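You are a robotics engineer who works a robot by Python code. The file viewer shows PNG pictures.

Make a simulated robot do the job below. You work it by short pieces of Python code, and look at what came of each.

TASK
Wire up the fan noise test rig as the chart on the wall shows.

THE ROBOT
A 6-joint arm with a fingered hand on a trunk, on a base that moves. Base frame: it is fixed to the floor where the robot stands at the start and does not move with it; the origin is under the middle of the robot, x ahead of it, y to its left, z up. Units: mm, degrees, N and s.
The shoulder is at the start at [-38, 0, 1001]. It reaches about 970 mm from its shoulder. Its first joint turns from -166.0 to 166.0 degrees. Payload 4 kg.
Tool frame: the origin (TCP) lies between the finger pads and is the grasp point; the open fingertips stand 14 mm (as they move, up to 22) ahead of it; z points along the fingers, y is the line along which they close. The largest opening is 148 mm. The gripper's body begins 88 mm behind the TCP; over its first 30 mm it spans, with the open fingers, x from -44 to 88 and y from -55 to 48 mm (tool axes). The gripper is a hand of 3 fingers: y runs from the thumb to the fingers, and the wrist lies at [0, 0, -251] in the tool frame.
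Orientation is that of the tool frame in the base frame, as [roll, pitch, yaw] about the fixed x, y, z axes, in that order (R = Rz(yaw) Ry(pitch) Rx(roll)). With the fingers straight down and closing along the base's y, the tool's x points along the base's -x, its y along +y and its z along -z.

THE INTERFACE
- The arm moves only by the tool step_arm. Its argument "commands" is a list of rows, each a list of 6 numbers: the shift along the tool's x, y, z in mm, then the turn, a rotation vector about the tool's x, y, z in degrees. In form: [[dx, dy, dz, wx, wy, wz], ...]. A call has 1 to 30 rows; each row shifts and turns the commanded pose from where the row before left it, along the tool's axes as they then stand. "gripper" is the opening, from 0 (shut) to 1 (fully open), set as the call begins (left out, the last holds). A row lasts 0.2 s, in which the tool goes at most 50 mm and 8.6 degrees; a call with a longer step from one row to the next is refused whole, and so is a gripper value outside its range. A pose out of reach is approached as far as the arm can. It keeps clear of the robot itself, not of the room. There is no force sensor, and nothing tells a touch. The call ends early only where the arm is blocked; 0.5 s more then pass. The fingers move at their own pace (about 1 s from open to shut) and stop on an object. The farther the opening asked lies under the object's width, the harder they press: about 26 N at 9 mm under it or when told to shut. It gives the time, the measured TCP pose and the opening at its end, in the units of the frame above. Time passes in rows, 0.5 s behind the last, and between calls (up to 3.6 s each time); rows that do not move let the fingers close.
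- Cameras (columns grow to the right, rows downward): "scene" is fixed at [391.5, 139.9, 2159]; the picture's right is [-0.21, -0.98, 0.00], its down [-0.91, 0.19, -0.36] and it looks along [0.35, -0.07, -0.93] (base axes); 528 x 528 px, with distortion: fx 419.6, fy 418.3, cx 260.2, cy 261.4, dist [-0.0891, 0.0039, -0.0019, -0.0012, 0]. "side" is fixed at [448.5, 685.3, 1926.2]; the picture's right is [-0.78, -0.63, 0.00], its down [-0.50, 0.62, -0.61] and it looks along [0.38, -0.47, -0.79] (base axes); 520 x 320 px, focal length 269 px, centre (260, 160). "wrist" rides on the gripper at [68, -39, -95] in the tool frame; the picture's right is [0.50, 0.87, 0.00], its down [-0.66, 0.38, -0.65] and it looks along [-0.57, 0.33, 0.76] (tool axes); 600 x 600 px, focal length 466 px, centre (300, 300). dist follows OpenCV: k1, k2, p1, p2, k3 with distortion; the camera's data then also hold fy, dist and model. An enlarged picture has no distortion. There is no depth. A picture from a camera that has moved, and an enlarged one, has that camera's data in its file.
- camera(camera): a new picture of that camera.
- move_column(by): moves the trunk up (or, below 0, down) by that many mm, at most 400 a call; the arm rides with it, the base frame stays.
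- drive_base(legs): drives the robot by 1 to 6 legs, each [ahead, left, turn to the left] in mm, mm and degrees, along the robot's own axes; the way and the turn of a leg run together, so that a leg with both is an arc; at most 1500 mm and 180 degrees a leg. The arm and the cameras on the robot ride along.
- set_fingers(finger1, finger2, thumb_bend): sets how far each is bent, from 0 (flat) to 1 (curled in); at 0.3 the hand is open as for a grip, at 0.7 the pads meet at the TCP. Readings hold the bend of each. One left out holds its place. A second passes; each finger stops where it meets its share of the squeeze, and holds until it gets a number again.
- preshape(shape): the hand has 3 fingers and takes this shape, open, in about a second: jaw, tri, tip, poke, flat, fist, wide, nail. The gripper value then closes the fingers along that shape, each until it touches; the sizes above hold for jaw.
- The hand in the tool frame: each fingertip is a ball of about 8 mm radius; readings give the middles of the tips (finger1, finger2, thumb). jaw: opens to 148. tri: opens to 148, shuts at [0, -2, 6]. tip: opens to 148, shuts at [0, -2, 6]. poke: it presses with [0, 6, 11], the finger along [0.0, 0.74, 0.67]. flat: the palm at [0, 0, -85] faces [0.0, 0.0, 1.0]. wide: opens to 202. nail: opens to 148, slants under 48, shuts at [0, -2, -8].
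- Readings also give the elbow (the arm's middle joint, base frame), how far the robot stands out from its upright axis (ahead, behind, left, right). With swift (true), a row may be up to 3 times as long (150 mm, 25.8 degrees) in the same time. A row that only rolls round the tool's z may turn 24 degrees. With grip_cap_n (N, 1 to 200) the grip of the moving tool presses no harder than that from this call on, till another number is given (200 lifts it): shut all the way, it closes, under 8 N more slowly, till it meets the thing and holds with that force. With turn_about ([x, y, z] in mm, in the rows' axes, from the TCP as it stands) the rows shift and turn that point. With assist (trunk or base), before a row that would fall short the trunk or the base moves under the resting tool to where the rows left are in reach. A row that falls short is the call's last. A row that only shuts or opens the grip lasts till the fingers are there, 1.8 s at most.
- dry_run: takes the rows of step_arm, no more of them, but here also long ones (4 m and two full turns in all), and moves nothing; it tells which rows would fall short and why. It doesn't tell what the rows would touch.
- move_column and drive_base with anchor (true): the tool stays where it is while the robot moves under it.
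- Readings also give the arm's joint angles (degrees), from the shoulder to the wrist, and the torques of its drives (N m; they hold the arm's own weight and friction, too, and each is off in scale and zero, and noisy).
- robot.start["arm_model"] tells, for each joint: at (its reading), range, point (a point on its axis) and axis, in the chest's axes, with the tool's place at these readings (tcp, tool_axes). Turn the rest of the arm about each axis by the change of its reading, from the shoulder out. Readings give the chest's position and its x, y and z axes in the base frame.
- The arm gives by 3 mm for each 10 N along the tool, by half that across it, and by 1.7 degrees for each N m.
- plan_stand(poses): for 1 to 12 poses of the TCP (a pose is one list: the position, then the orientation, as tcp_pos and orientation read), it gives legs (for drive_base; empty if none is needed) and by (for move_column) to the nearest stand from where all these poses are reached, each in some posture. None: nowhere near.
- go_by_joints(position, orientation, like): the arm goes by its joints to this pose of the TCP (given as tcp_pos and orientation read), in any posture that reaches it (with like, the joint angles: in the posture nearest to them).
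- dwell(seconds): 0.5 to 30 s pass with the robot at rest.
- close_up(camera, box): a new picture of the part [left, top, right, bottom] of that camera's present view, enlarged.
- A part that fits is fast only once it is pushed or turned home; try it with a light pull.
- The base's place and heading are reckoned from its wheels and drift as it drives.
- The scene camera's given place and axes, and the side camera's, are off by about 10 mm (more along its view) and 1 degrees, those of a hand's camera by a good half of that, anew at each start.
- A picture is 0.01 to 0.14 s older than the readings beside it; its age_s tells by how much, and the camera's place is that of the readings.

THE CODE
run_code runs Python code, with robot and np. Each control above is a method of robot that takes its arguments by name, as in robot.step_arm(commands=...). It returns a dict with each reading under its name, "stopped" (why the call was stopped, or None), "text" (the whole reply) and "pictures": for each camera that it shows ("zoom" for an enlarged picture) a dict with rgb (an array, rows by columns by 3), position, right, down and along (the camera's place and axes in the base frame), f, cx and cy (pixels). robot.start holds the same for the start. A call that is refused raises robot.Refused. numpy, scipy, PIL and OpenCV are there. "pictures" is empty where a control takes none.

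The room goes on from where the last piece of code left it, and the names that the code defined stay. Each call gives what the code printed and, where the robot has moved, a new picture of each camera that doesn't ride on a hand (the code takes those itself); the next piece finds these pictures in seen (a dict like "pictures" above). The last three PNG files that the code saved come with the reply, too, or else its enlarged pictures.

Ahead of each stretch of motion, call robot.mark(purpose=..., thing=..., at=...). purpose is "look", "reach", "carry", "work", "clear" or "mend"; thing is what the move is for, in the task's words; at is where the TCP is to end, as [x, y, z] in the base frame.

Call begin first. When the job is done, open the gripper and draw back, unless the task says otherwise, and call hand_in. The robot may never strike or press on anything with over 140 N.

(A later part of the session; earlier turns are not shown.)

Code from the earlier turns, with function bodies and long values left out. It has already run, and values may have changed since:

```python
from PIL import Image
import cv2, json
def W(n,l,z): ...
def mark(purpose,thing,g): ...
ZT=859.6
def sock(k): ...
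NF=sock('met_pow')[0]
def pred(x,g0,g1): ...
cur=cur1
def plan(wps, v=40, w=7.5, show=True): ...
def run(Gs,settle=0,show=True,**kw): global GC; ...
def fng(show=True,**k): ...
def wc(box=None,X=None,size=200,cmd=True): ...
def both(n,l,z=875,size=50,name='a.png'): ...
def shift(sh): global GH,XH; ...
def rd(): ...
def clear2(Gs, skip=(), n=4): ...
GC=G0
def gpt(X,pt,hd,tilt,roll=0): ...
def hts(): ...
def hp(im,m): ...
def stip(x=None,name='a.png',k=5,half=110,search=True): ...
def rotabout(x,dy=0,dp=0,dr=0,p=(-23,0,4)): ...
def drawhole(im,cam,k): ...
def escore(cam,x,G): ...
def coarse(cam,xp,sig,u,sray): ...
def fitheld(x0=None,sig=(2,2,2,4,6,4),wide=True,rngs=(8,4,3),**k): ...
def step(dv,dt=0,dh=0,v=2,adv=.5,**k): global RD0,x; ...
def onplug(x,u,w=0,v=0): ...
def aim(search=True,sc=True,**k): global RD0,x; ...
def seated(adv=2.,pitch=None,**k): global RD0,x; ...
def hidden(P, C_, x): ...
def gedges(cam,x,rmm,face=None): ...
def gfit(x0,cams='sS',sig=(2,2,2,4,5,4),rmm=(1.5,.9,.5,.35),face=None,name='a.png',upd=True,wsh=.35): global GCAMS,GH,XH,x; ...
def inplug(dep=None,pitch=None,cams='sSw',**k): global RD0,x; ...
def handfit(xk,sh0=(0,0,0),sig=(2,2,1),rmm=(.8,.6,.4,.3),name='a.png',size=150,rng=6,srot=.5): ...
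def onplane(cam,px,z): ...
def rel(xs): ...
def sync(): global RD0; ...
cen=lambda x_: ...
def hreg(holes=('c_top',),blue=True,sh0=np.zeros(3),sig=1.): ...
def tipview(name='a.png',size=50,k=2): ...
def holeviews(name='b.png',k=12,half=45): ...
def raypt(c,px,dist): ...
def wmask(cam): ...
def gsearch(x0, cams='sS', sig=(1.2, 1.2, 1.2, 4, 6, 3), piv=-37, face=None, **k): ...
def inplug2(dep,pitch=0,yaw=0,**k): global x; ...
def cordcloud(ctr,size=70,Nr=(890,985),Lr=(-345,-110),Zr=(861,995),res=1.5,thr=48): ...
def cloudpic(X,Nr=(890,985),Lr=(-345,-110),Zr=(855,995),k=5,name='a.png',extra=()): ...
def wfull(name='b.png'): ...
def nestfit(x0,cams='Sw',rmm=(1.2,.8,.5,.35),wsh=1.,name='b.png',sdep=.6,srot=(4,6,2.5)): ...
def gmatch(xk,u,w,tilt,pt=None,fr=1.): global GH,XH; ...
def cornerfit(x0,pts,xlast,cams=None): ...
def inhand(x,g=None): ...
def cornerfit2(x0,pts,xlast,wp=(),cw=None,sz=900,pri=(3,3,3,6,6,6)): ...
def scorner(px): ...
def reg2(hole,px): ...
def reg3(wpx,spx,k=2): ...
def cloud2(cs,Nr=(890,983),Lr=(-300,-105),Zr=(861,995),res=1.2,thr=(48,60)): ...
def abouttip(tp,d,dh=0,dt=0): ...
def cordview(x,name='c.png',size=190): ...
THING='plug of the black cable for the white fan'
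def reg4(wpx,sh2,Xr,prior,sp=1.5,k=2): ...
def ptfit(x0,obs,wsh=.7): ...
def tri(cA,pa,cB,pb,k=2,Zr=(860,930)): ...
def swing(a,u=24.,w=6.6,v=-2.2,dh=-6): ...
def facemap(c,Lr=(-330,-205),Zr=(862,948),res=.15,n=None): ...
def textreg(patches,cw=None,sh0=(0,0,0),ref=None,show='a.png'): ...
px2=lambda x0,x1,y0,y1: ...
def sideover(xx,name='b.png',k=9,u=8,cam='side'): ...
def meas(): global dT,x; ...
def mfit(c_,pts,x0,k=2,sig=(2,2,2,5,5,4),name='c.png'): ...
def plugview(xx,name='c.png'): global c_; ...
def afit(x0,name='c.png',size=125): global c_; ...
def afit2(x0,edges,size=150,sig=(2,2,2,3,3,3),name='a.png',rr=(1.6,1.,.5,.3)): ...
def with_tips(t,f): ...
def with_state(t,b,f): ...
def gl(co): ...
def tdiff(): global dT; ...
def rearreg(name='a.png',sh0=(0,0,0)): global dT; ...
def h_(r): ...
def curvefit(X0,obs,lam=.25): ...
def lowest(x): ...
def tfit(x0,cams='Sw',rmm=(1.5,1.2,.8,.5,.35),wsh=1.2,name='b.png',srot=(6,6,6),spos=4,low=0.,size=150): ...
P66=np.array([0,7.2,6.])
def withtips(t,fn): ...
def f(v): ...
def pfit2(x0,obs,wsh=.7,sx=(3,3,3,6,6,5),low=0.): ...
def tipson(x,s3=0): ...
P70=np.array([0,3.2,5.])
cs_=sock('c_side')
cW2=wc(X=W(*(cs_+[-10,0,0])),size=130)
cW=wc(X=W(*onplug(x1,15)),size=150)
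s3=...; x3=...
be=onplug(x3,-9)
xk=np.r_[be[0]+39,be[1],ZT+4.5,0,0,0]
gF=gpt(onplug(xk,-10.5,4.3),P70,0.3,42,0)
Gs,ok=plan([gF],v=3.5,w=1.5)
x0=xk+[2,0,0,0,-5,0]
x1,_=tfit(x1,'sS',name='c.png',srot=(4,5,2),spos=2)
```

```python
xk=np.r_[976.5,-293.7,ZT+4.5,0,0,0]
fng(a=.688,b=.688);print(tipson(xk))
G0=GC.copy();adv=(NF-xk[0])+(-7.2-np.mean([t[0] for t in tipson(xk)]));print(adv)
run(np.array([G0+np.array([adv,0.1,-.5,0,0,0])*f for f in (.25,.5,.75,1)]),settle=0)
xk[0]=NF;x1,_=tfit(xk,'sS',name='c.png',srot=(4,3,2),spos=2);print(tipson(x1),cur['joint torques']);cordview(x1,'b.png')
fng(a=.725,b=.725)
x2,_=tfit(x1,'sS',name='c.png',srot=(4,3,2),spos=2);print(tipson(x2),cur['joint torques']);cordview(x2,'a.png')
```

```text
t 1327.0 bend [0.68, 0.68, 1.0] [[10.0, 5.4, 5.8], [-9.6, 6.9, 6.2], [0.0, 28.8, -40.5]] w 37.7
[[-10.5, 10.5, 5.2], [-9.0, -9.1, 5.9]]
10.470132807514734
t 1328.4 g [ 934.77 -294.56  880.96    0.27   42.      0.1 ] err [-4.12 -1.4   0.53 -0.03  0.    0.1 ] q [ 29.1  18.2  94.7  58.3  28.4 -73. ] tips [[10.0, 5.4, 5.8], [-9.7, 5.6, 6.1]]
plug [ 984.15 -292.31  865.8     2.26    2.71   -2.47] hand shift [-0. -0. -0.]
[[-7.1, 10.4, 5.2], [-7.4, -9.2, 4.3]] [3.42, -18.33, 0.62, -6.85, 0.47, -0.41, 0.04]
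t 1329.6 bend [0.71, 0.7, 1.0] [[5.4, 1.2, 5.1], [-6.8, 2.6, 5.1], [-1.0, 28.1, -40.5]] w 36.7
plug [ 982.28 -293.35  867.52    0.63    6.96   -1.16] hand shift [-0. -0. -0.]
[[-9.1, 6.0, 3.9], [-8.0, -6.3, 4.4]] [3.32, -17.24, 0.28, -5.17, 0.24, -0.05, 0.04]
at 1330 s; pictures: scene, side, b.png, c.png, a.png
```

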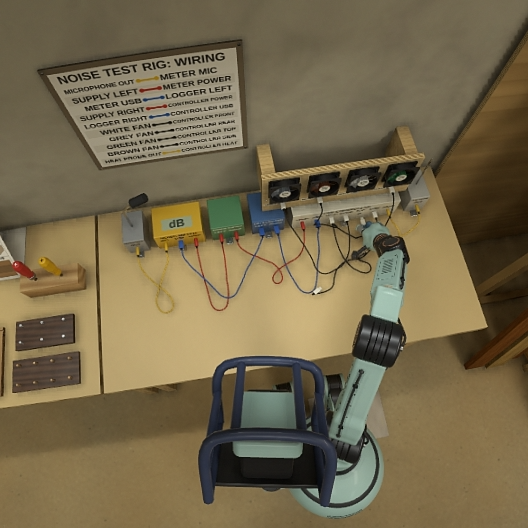

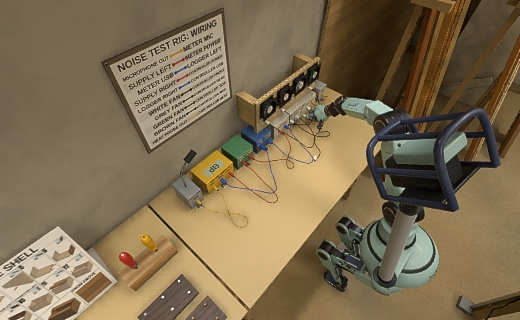

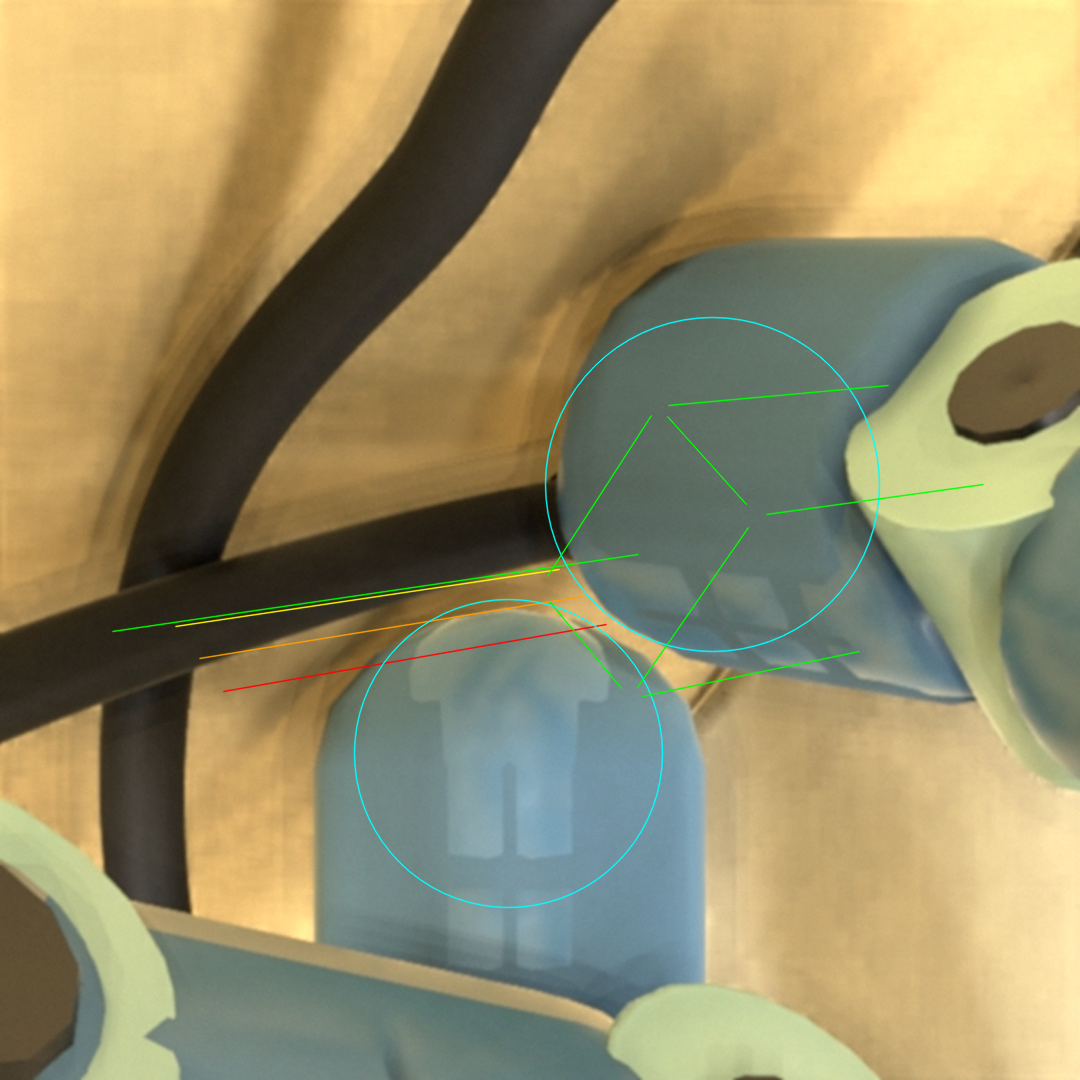

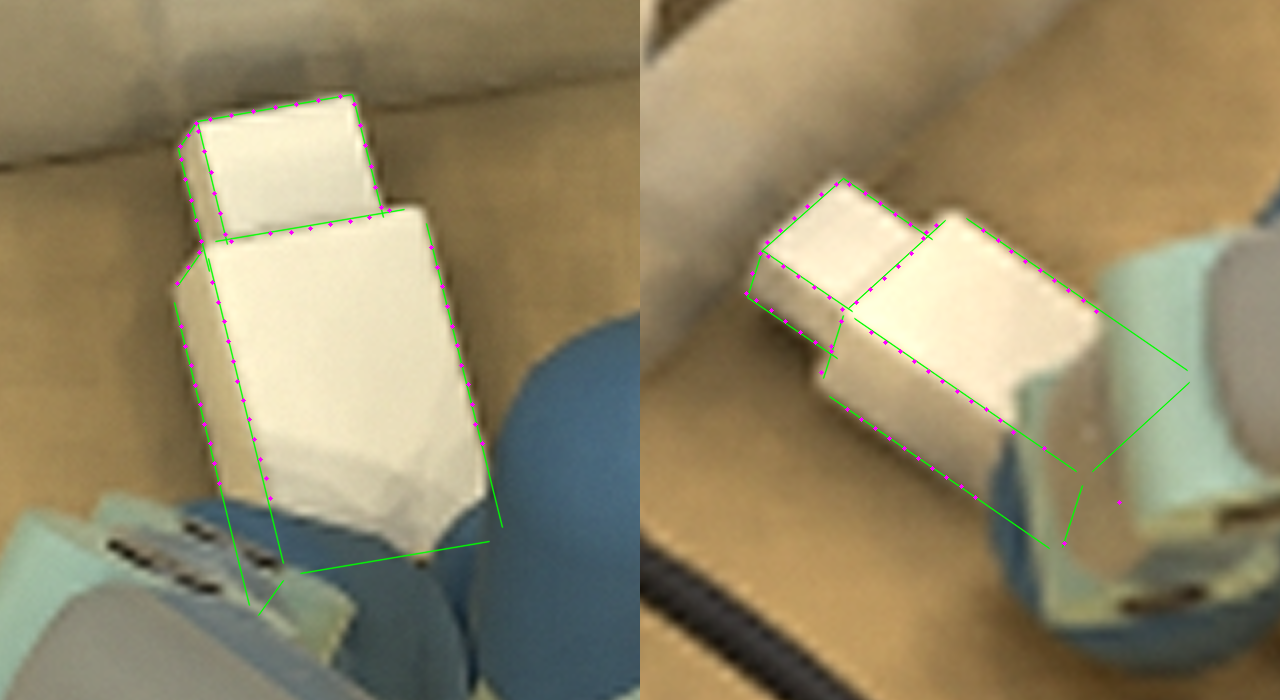

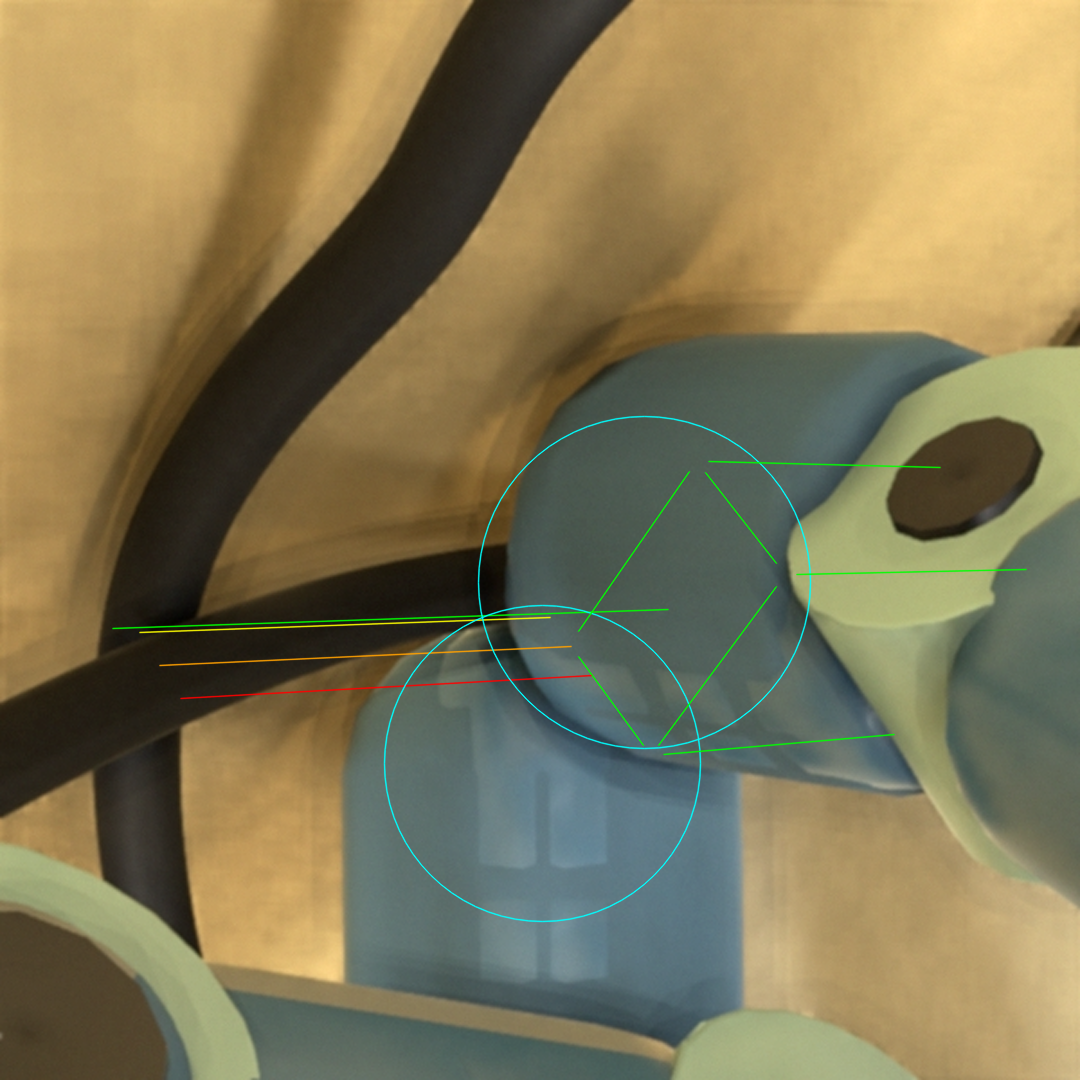

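```python
fng(a=.668,b=.668);T0=np.array(cur['joint torques']);print(T0,hts())
run(np.array([GC+[0,0,-1.4,0,0,0],GC+[0,0,-2.8,0,0,0]]),settle=0);print(cur['joint torques'],hts())
x1,_=tfit(xk,'sS',name='c.png',srot=(4,3,2),spos=2);print(tipson(x1));cordview(x1,'b.png')
fng(a=.725,b=.725)
x2,_=tfit(x1,'sS',name='c.png',srot=(4,3,2),spos=2);print(tipson(x2),cur['joint torques'],hts());cordview(x2,'a.png')
```

```text
t 1330.8 bend [0.66, 0.66, 1.0] [[13.2, 7.4, 5.7], [-13.2, 8.3, 6.8], [-0.4, 27.8, -39.1]] w 36.4
[  3.71 -19.09   0.39  -7.21   0.48  -0.32   0.06] [11.5  11.28 58.47]
t 1331.8 g [ 935.54 -295.6   880.86    0.37   41.9    -0.  ] err [-3.34 -2.44  3.23  0.07 -0.1  -0.  ] q [ 29.1  18.3  94.9  58.8  28.2 -73.6] tips [[13.2, 7.4, 5.7], [-13.2, 8.3, 6.8]]
[3.52, -17.41, 0.19, -5.92, 0.14, -0.24, 0.11] [11.   10.78 58.56]
plug [ 983.35 -294.11  863.92    0.62   -0.     -0.9 ] hand shift [-0. -0. -0.]
[[-5.3, 14.5, 3.7], [-4.0, -11.9, 3.1]]
t 1333.0 bend [0.67, 0.67, 1.0] [[11.2, 6.3, 6.1], [-10.0, 5.3, 6.9], [0.5, 29.0, -37.8]] w 36.6
plug [ 983.45 -293.02  863.78    0.51   -0.     -1.28] hand shift [-0. -0. -0.]
[[-6.0, 11.4, 2.8], [-6.3, -9.8, 1.1]] [2.93, -14.69, 0.49, -3.63, -0.14, 0.18, 0.09] [11.53 10.26 59.28]
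at 1333 s; pictures: scene, side, b.png, c.png, a.png
```

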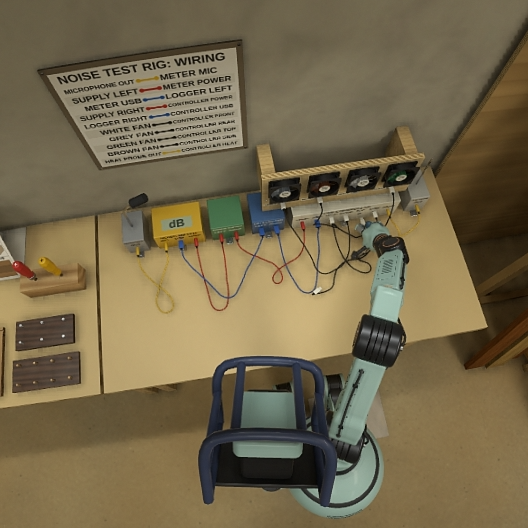

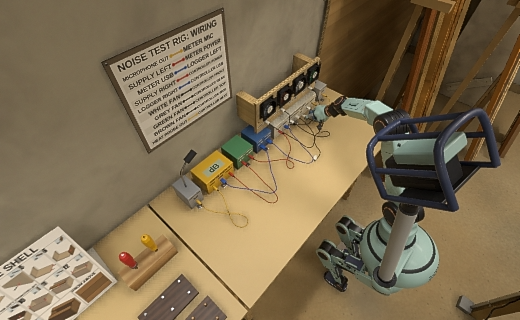

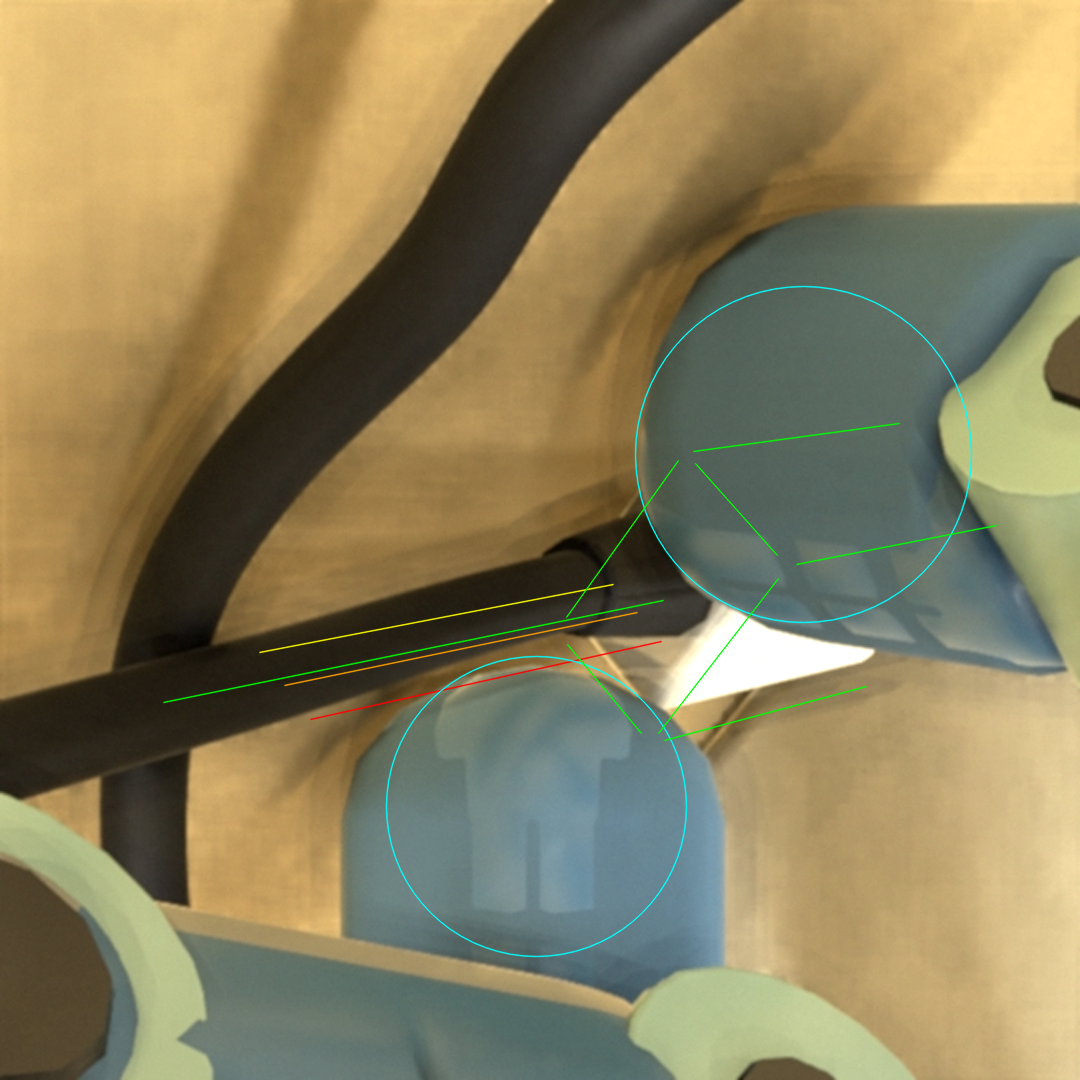

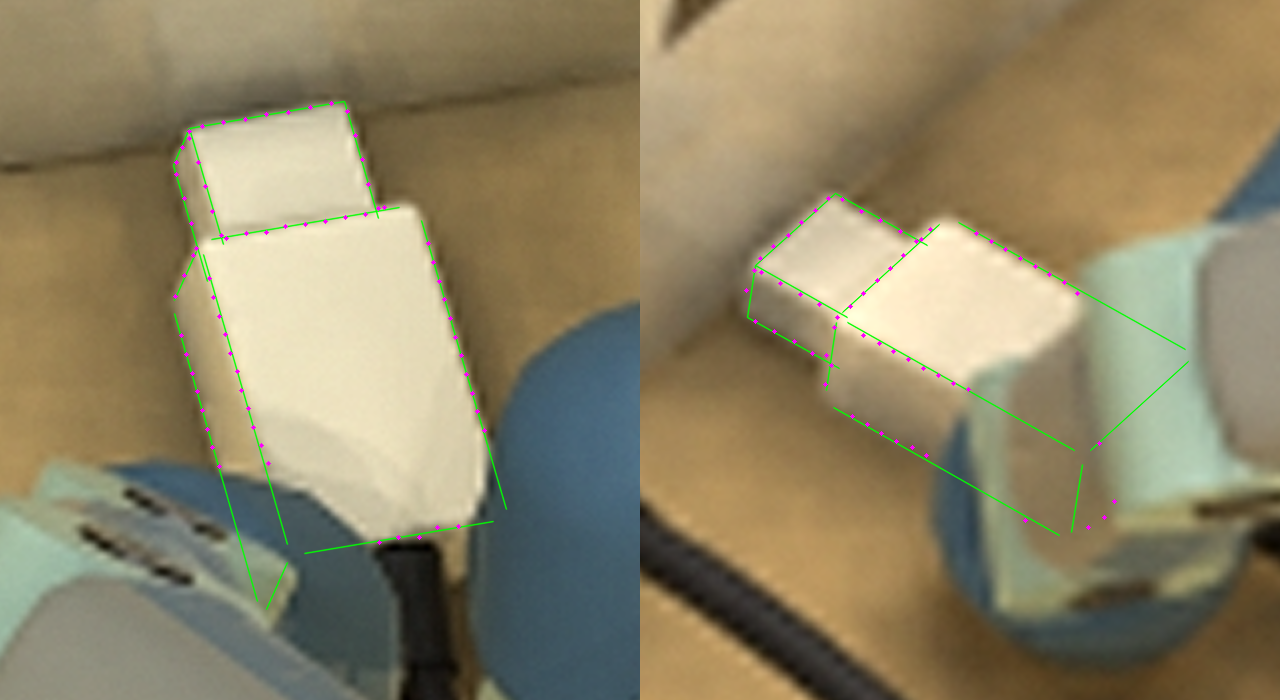

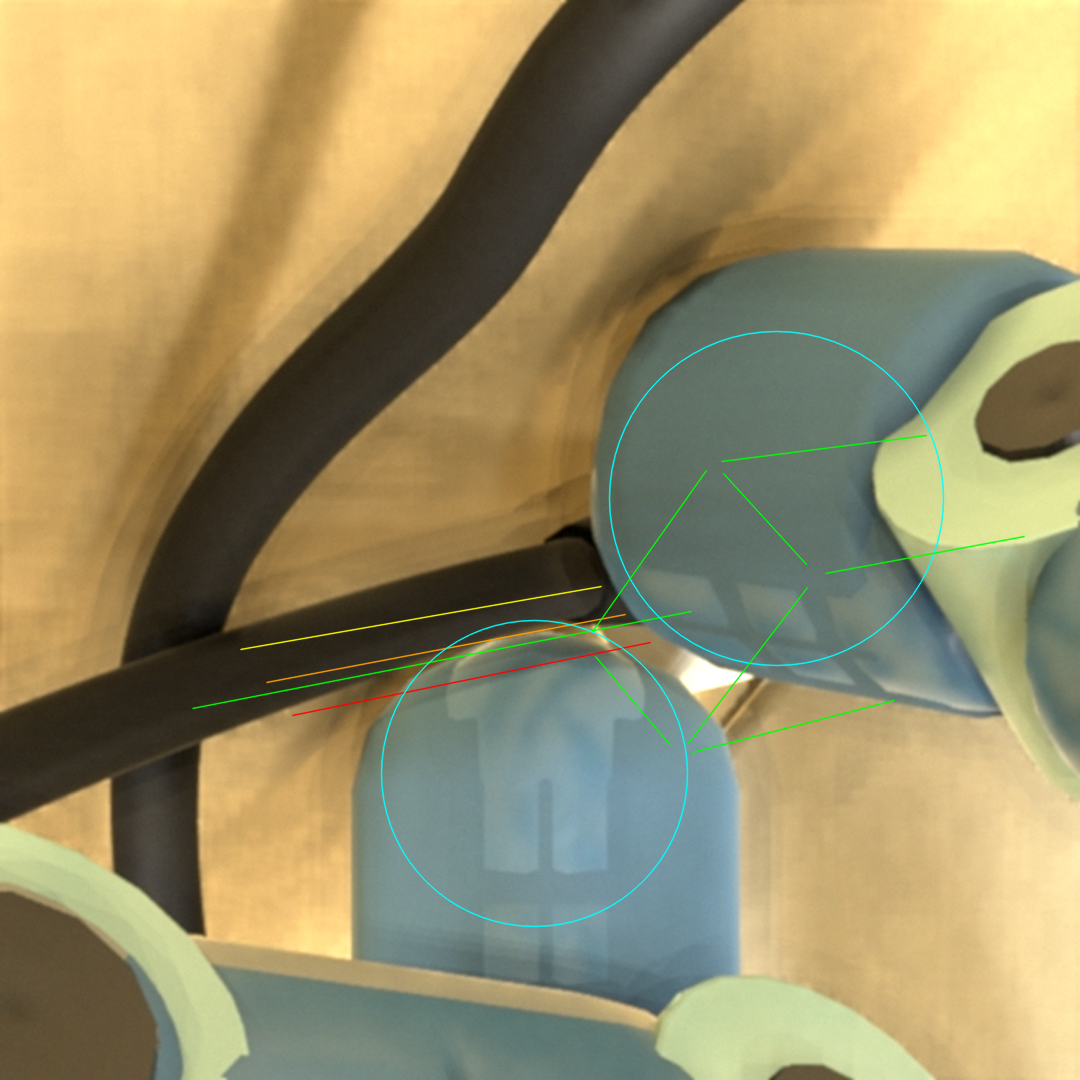

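```python
G0=GC.copy()
run(np.array([G0+[0,0,z_,0,0,0] for z_ in (1,1.8,2.5,3.1,3.7,4.3,4.9)]),settle=0);print(cur['bend'],cur['fingertips'],hts(),cur['joint torques'])
x1,_=tfit(x2,'sS',name='c.png',srot=(4,3,2),spos=2);cordview(x1,'b.png');f_=np.array(cur['fingertips'])
if f_[0,0]-f_[1,0]>13.5:
    XH,GH=x1.copy(),GC.copy();G0=GC.copy()
    run(np.array([G0+np.array(d_) for d_ in ([-1.5,.5,1.2,0,0,0],[-5,4,2.5,0,0,0],[-9,8,3.5,0,0,0],[-12,12,4.5,0,0,0])]),settle=0);print(cur['bend'],cur['fingertips'],hts())
    x=gsearch(pred(XH,GH,GC)-[0,0,2,0,0,0],'sS',sig=(3,4,3,8,7,3),name='c.png');print(x,tipson(x));cordview(x,'a.png')
```

```text
t 1334.7 g [ 935.37 -294.31  883.46    0.37   41.9    -0.  ] err [-3.51 -1.14  0.93  0.07 -0.1  -0.  ] q [ 29.1  18.   94.6  57.9  28.5 -72.6] tips [[11.2, 3.6, 6.2], [-8.7, 4.4, 6.6]]
[0.68, 0.68, 1.0] [[11.2, 3.6, 6.2], [-8.7, 4.4, 6.6], [-0.6, 28.0, -41.7]] [10.69 10.93 62.64] [3.78, -18.56, 0.43, -6.49, 0.19, -0.17, 0.13]
plug [ 981.98 -292.97  863.94   -1.48    0.      0.17] hand shift [-0. -0. -0.]
t 1336.0 g [ 924.54 -280.97  888.56    0.37   41.9    -0.  ] err [-2.34  0.2   1.53  0.07 -0.1  -0.  ] q [ 28.5  15.4  98.   58.9  27.6 -73.4] tips [[9.6, 4.3, 5.9], [-6.0, -0.7, 6.2]]
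[0.69, 0.71, 1.0] [[9.6, 4.3, 5.9], [-6.0, -0.7, 6.2], [-0.2, 27.3, -40.8]] [16.48 12.92 66.6 ]
plug rel [ -42.97  -32.27 -130.05] ypr [-2.73 -7.92  0.57] sd [0.09 0.17 0.19 0.42 0.5  0.73] n [35, 29] wrist off 
[ 976.29 -285.05  860.91   -2.73   -7.92    0.57] [[-14.6, 11.6, 7.5], [-16.8, -4.2, 3.7]]
at 1336 s; pictures: scene, side, b.png, c.png, a.png
```

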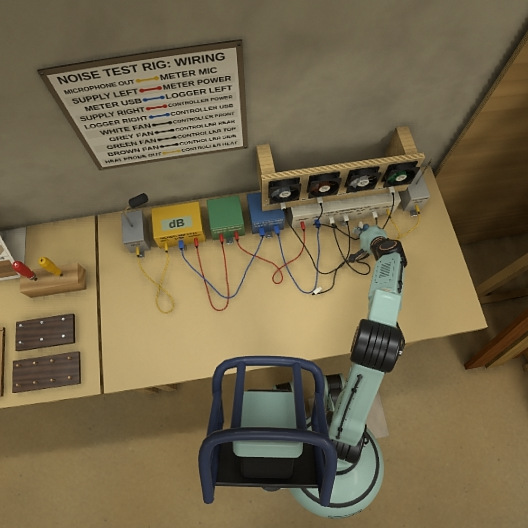

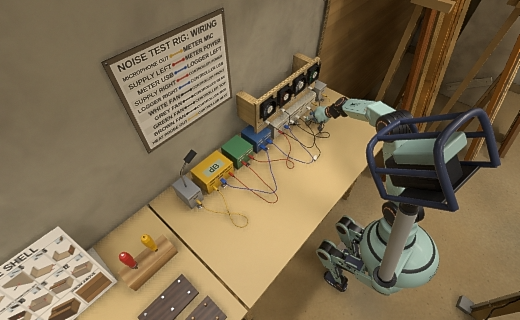

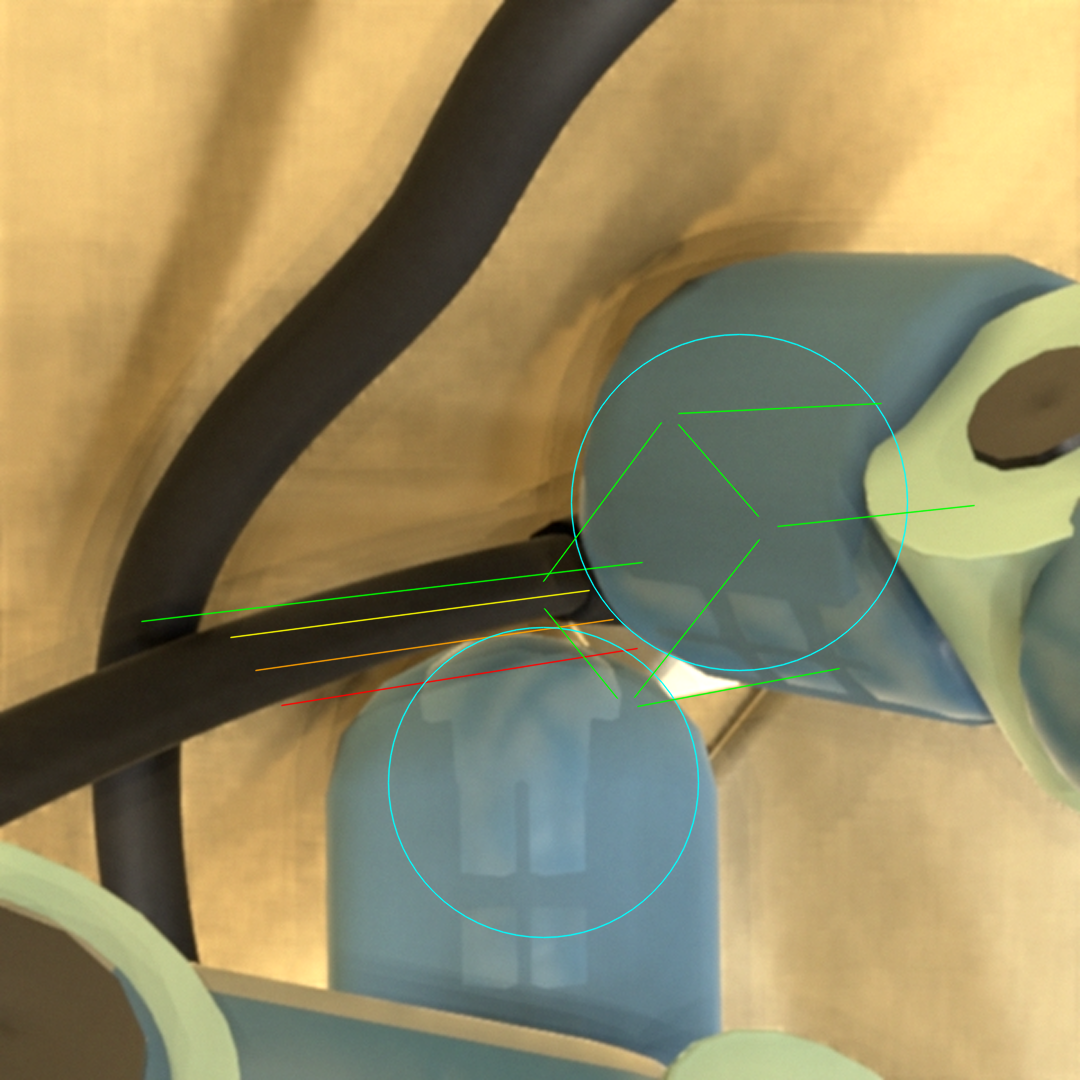

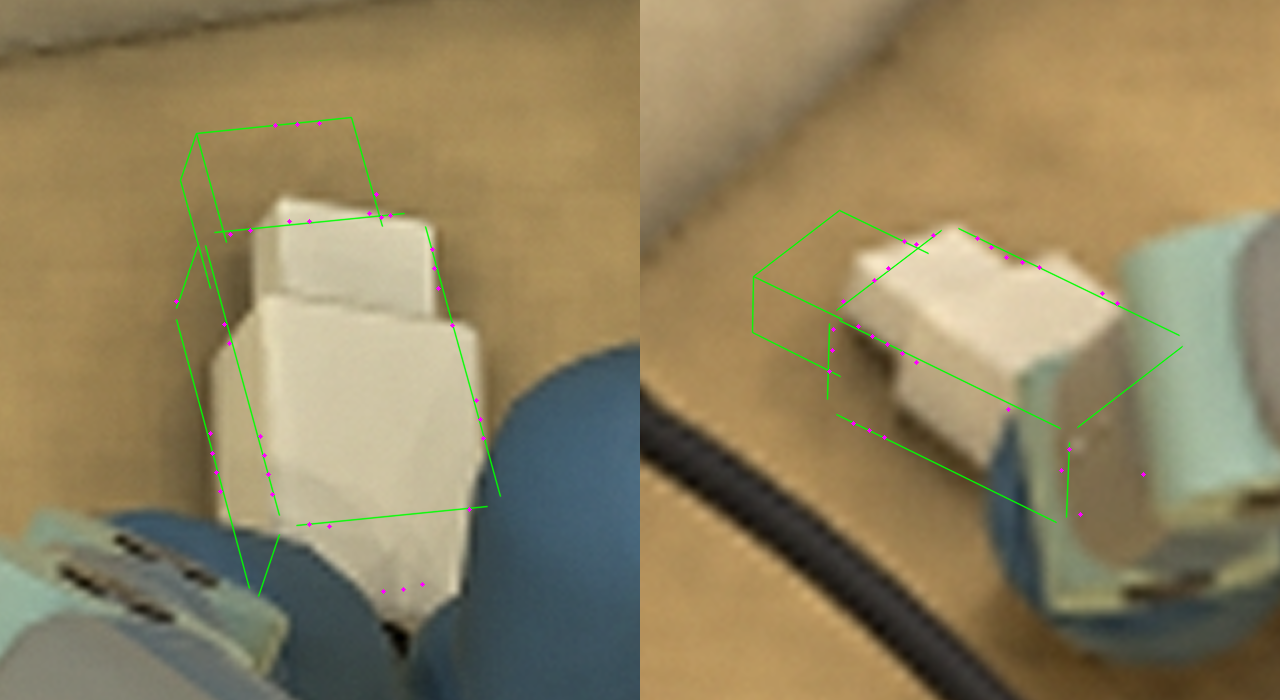

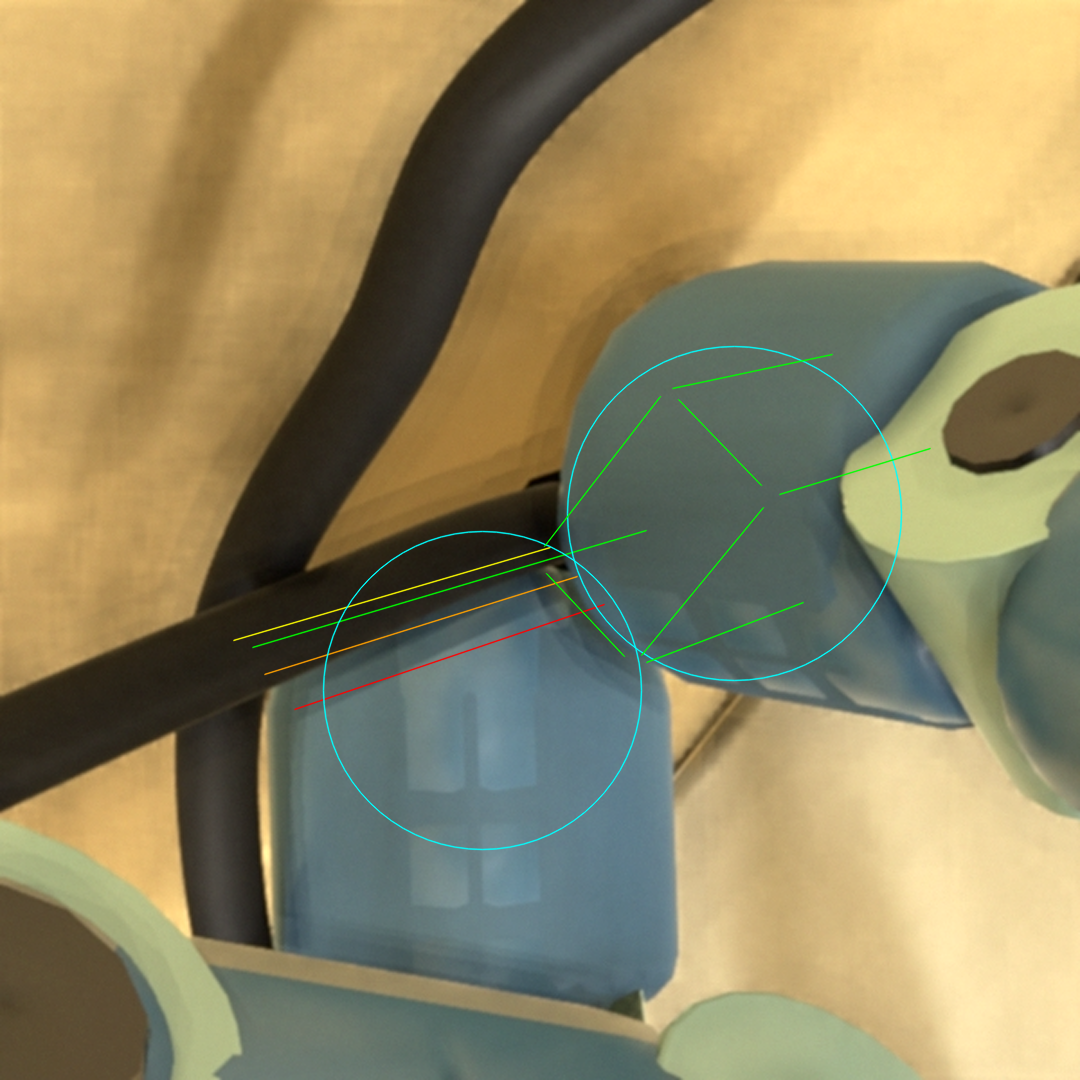

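```python
x=gsearch(np.r_[969.5,-288.5,863.5,-14,-7,5],'sS',sig=(2,2,2,5,6,8),name='c.png');x=gfit(x,'sS',sig=(2,2,2,5,6,8),rmm=(1.5,1.2,.9,.5,.35),name='c.png');print(x,tipson(x),'low',lowest(x),[round(onplug(x,u,w,v)[2]-ZT,1) for u,w,v in ((0,-4.5,7),(0,-4.5,-7),(22,-4.5,7),(22,-4.5,-7),(-9,0,0))]);cordview(x,'a.png');both(*onplug(x,-10),30,'b.png')
```

```text
plug rel [ -44.05  -32.49 -127.9 ] ypr [-5.09 -8.17  7.08] sd [0.09 0.15 0.2  0.45 0.6  0.66] n [30, 34] wrist off 
plug rel [ -43.71  -35.6  -130.07] ypr [-13.03 -14.     8.88] sd [0.07 0.1  0.17 0.28 0.38 0.52] n [53, 46] wrist off 
[ 975.54 -288.38  860.89  -13.03  -14.      8.88] [[-16.5, 7.3, 1.4], [-15.5, -9.0, 0.5]] low -2.134024654659129 [np.float64(5.3), np.float64(3.2), np.float64(-0.0), np.float64(-2.1), np.float64(10.7)]
at 1336 s; pictures: c.png, a.png, b.png
```

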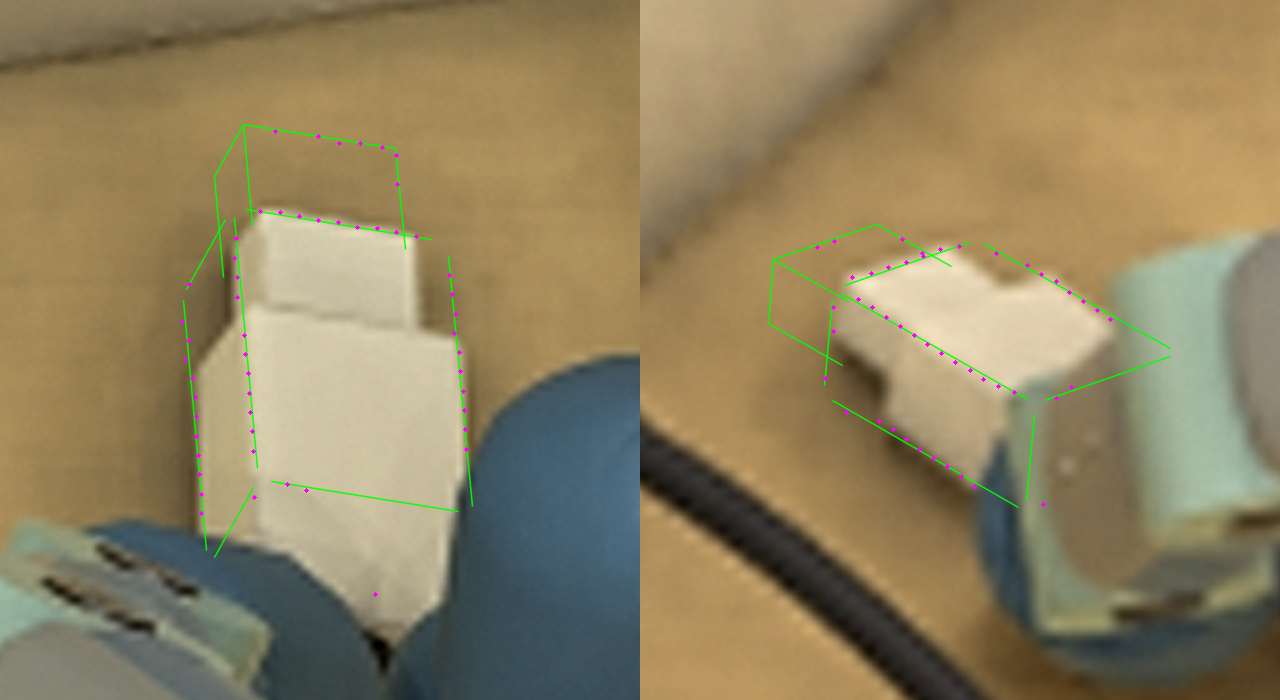

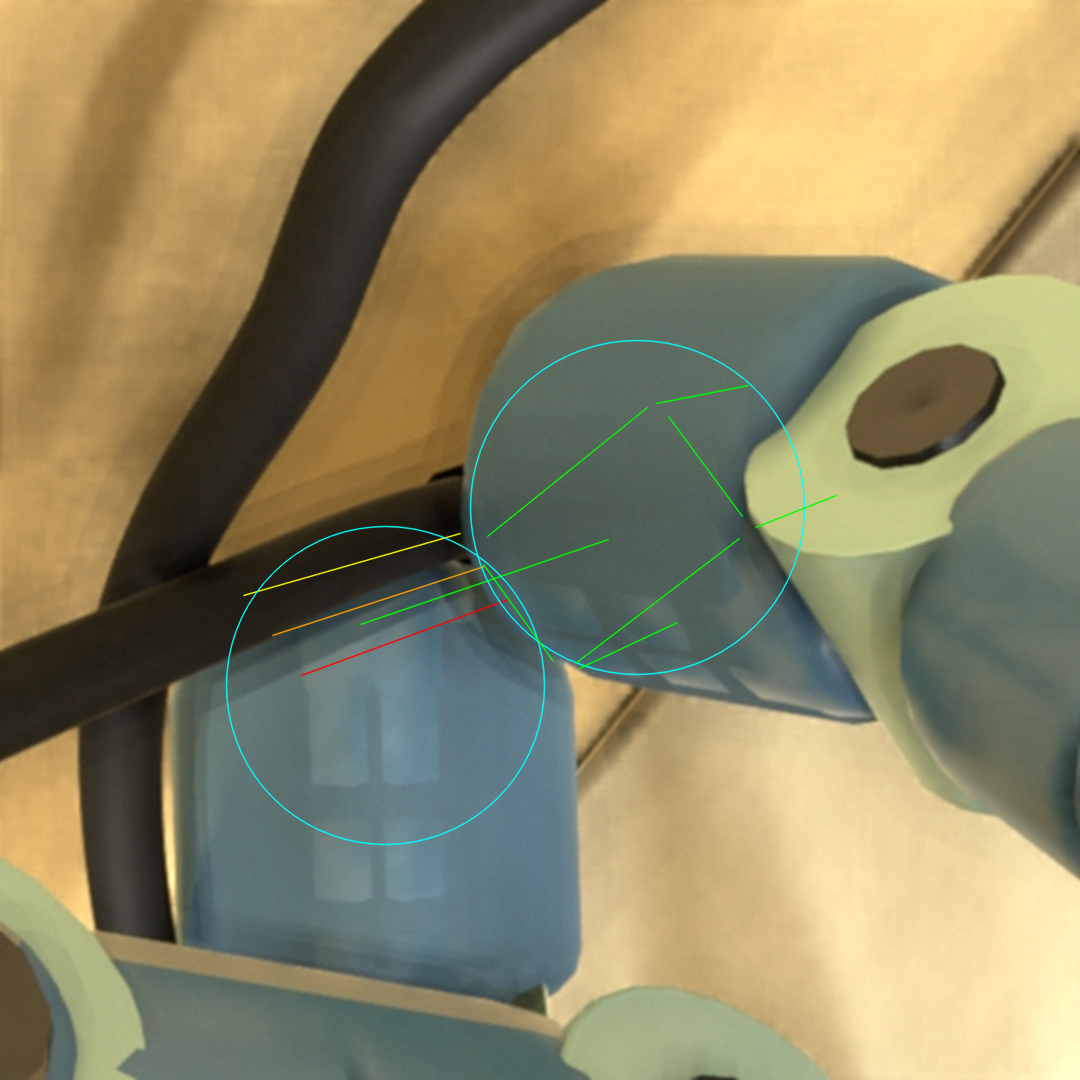

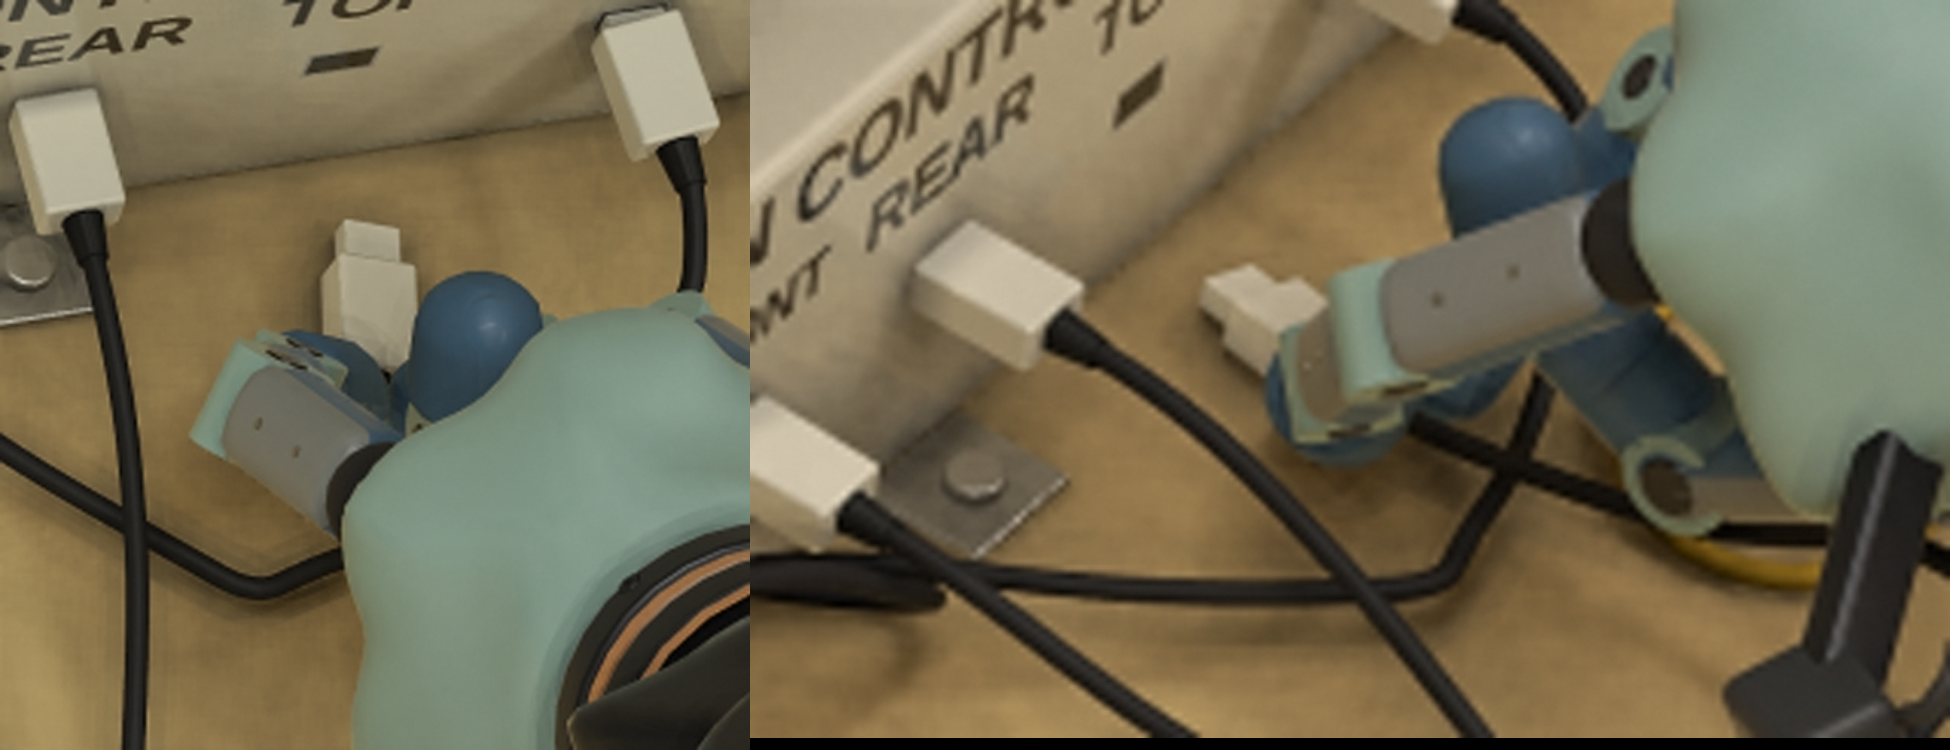

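```python
fng(a=.615,b=.615)
x1=gfit(np.r_[968.3,-287,863.3,-12,-8,2],'sS',sig=(1.5,1.5,1,5,6,6),rmm=(2,1.5,1.2,.9,.5,.35),name='b.png',upd=False);print(x1,lowest(x1))
be=onplug(x1,-9);xk=np.r_[be[:2]+39*np.array([np.cos(np.radians(x1[3])),np.sin(np.radians(x1[3]))]),ZT+4.5,x1[3],0,0]
gP=gpt(onplug(xk,4.5,5.6),P66,xk[3],42,0);gH=gP+[0,0,11,0,0,0];print(gH-GC,clear2([gP])[:4])
if abs(lowest(x1))<1.5 and np.abs(x1[:2]-[968.3,-287]).max()<4:
    mark('reach',THING,gP)
    Gs,ok=plan([GC+[1,0,5,-2,0,0],gH],v=6,w=3.5);print(clear2(Gs)[:3]);run(Gs,settle=1)
    x1[2]-=lowest(x1);x2=gsearch(x1+[0,0,-.6,0,-6,0],'sS',sig=(3,3,1,5,8,4),name='c.png');print(x2,lowest(x2),tipson(x2));wfull('a.png')
```

```text
t 1337.1 bend [0.61, 0.62, 1.0] [[21.0, 12.6, 6.1], [-19.1, 11.2, 5.5], [0.2, 27.3, -41.3]] w 39.3
plug rel [ -50.43  -34.28 -129.39] ypr [-14.2   -7.26   6.24] sd [0.1  0.11 0.22 0.27 0.46 0.89] n [27, 25] wrist off 
[ 968.82 -287.06  861.57  -14.2    -7.26    6.24] -2.2075605727570746
[  8.66   2.53   4.27 -14.5    0.     0.  ] [(4.6, 'table', 'f2tip'), (5.1, 'table', 'f1tip'), (7.4, 'c_rear', 'f1dippip'), (8.8, 'table', 'thpip')]
at 1337 s; pictures: scene, side, b.png
```

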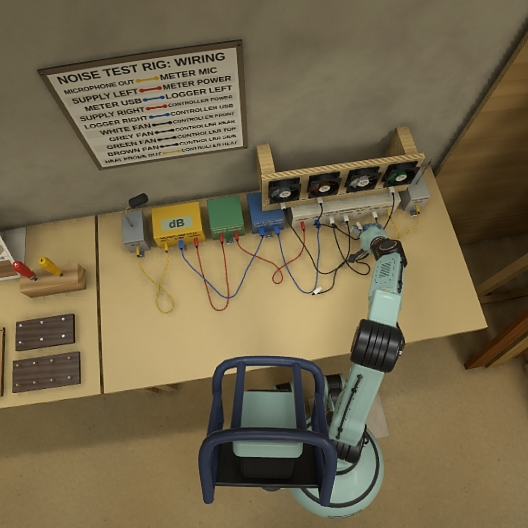

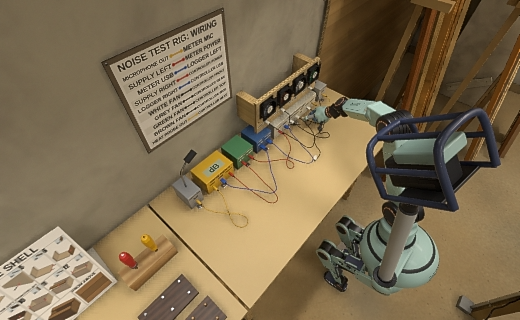

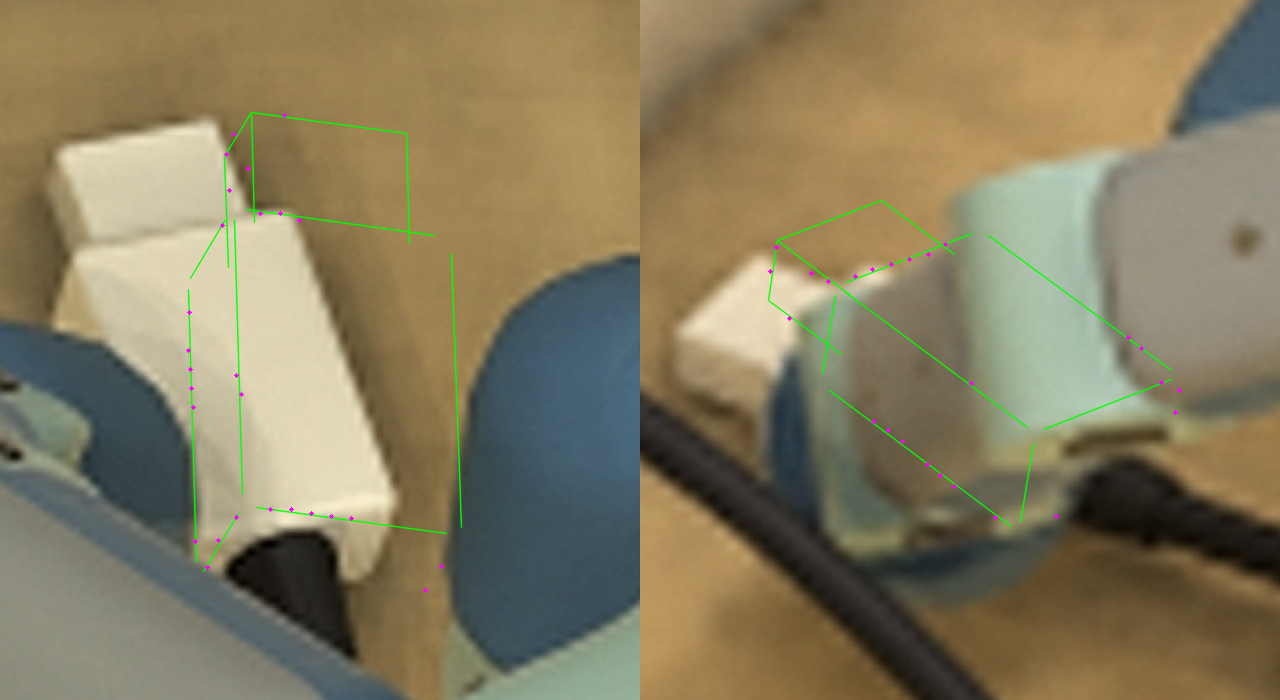

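```python
x1,_=tfit(np.r_[968.8,-275,863.3,6,-7,0],'sS',name='b.png',srot=(5,6,3),spos=2,rmm=(2,1.5,1.2,.9,.5,.35));print(tipson(x1))
be=onplug(x1,-9);xk=np.r_[be[:2]+40.5*np.array([np.cos(np.radians(x1[3])),np.sin(np.radians(x1[3]))]),ZT+4.5,x1[3],0,0]
gP=gpt(onplug(xk,4.5,5.9),P66,xk[3]-.5,42,0);print(gP-GC,clear2([gP])[:4])
if np.abs(x1[:2]-[968.8,-275]).max()<2.5:
    mark('reach',THING,gP)
    Gs,ok=plan([np.r_[gP[:2],GC[2]+1,gP[3:]]-[1,0,0,1,0,0],gP],v=4,w=2.5);print(clear2(Gs)[:3]);run(Gs,settle=1)
    x2=gsearch(xk,'sS',sig=(3,3,1,5,5,3),name='c.png');print(x2,lowest(x2),tipson(x2),hts());cordview(x2,'a.png')
```

```text
plug [ 969.38 -275.32  863.03    1.79   -6.64   -1.  ] hand shift [-0. -0. -0.]
[[-0.7, 15.9, 13.8], [-3.1, -24.1, 12.3]]
[ 9.63  4.89 -6.43  0.99  0.    0.  ] [(4.9, 'table', 'f2tip'), (5.4, 'table', 'f1tip'), (9.1, 'table', 'thpip'), (13.0, 'c_rear', 'f1dip')]
7 rows 1 0 every row is in reach []
[(4.9, 'table', 'f2tip'), (5.4, 'table', 'f1tip'), (9.1, 'table', 'thpip')]
t 1338.8 g [ 933.64 -276.49  881.36    1.37   41.8     0.1 ] err [-2.88 -0.22  0.76  0.08 -0.2   0.1 ] q [ 27.7  16.9  96.5  58.7  27.7 -73.5] tips [[21.0, 12.6, 6.1], [-21.4, 11.8, 6.0]]
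plug rel [ -40.21  -19.09 -127.67] ypr [ 3.53  0.41 -0.12] sd [0.06 0.07 0.13 0.2  0.37 0.56] n [80, 49] wrist off 
[ 979.04 -271.86  863.29    3.53    0.41   -0.12] -1.036524713605445 [[1.4, 18.7, 10.5], [-0.9, -23.7, 10.0]] [14.69 14.15 58.6 ]
at 1339 s; pictures: scene, side, b.png, c.png, a.png
```

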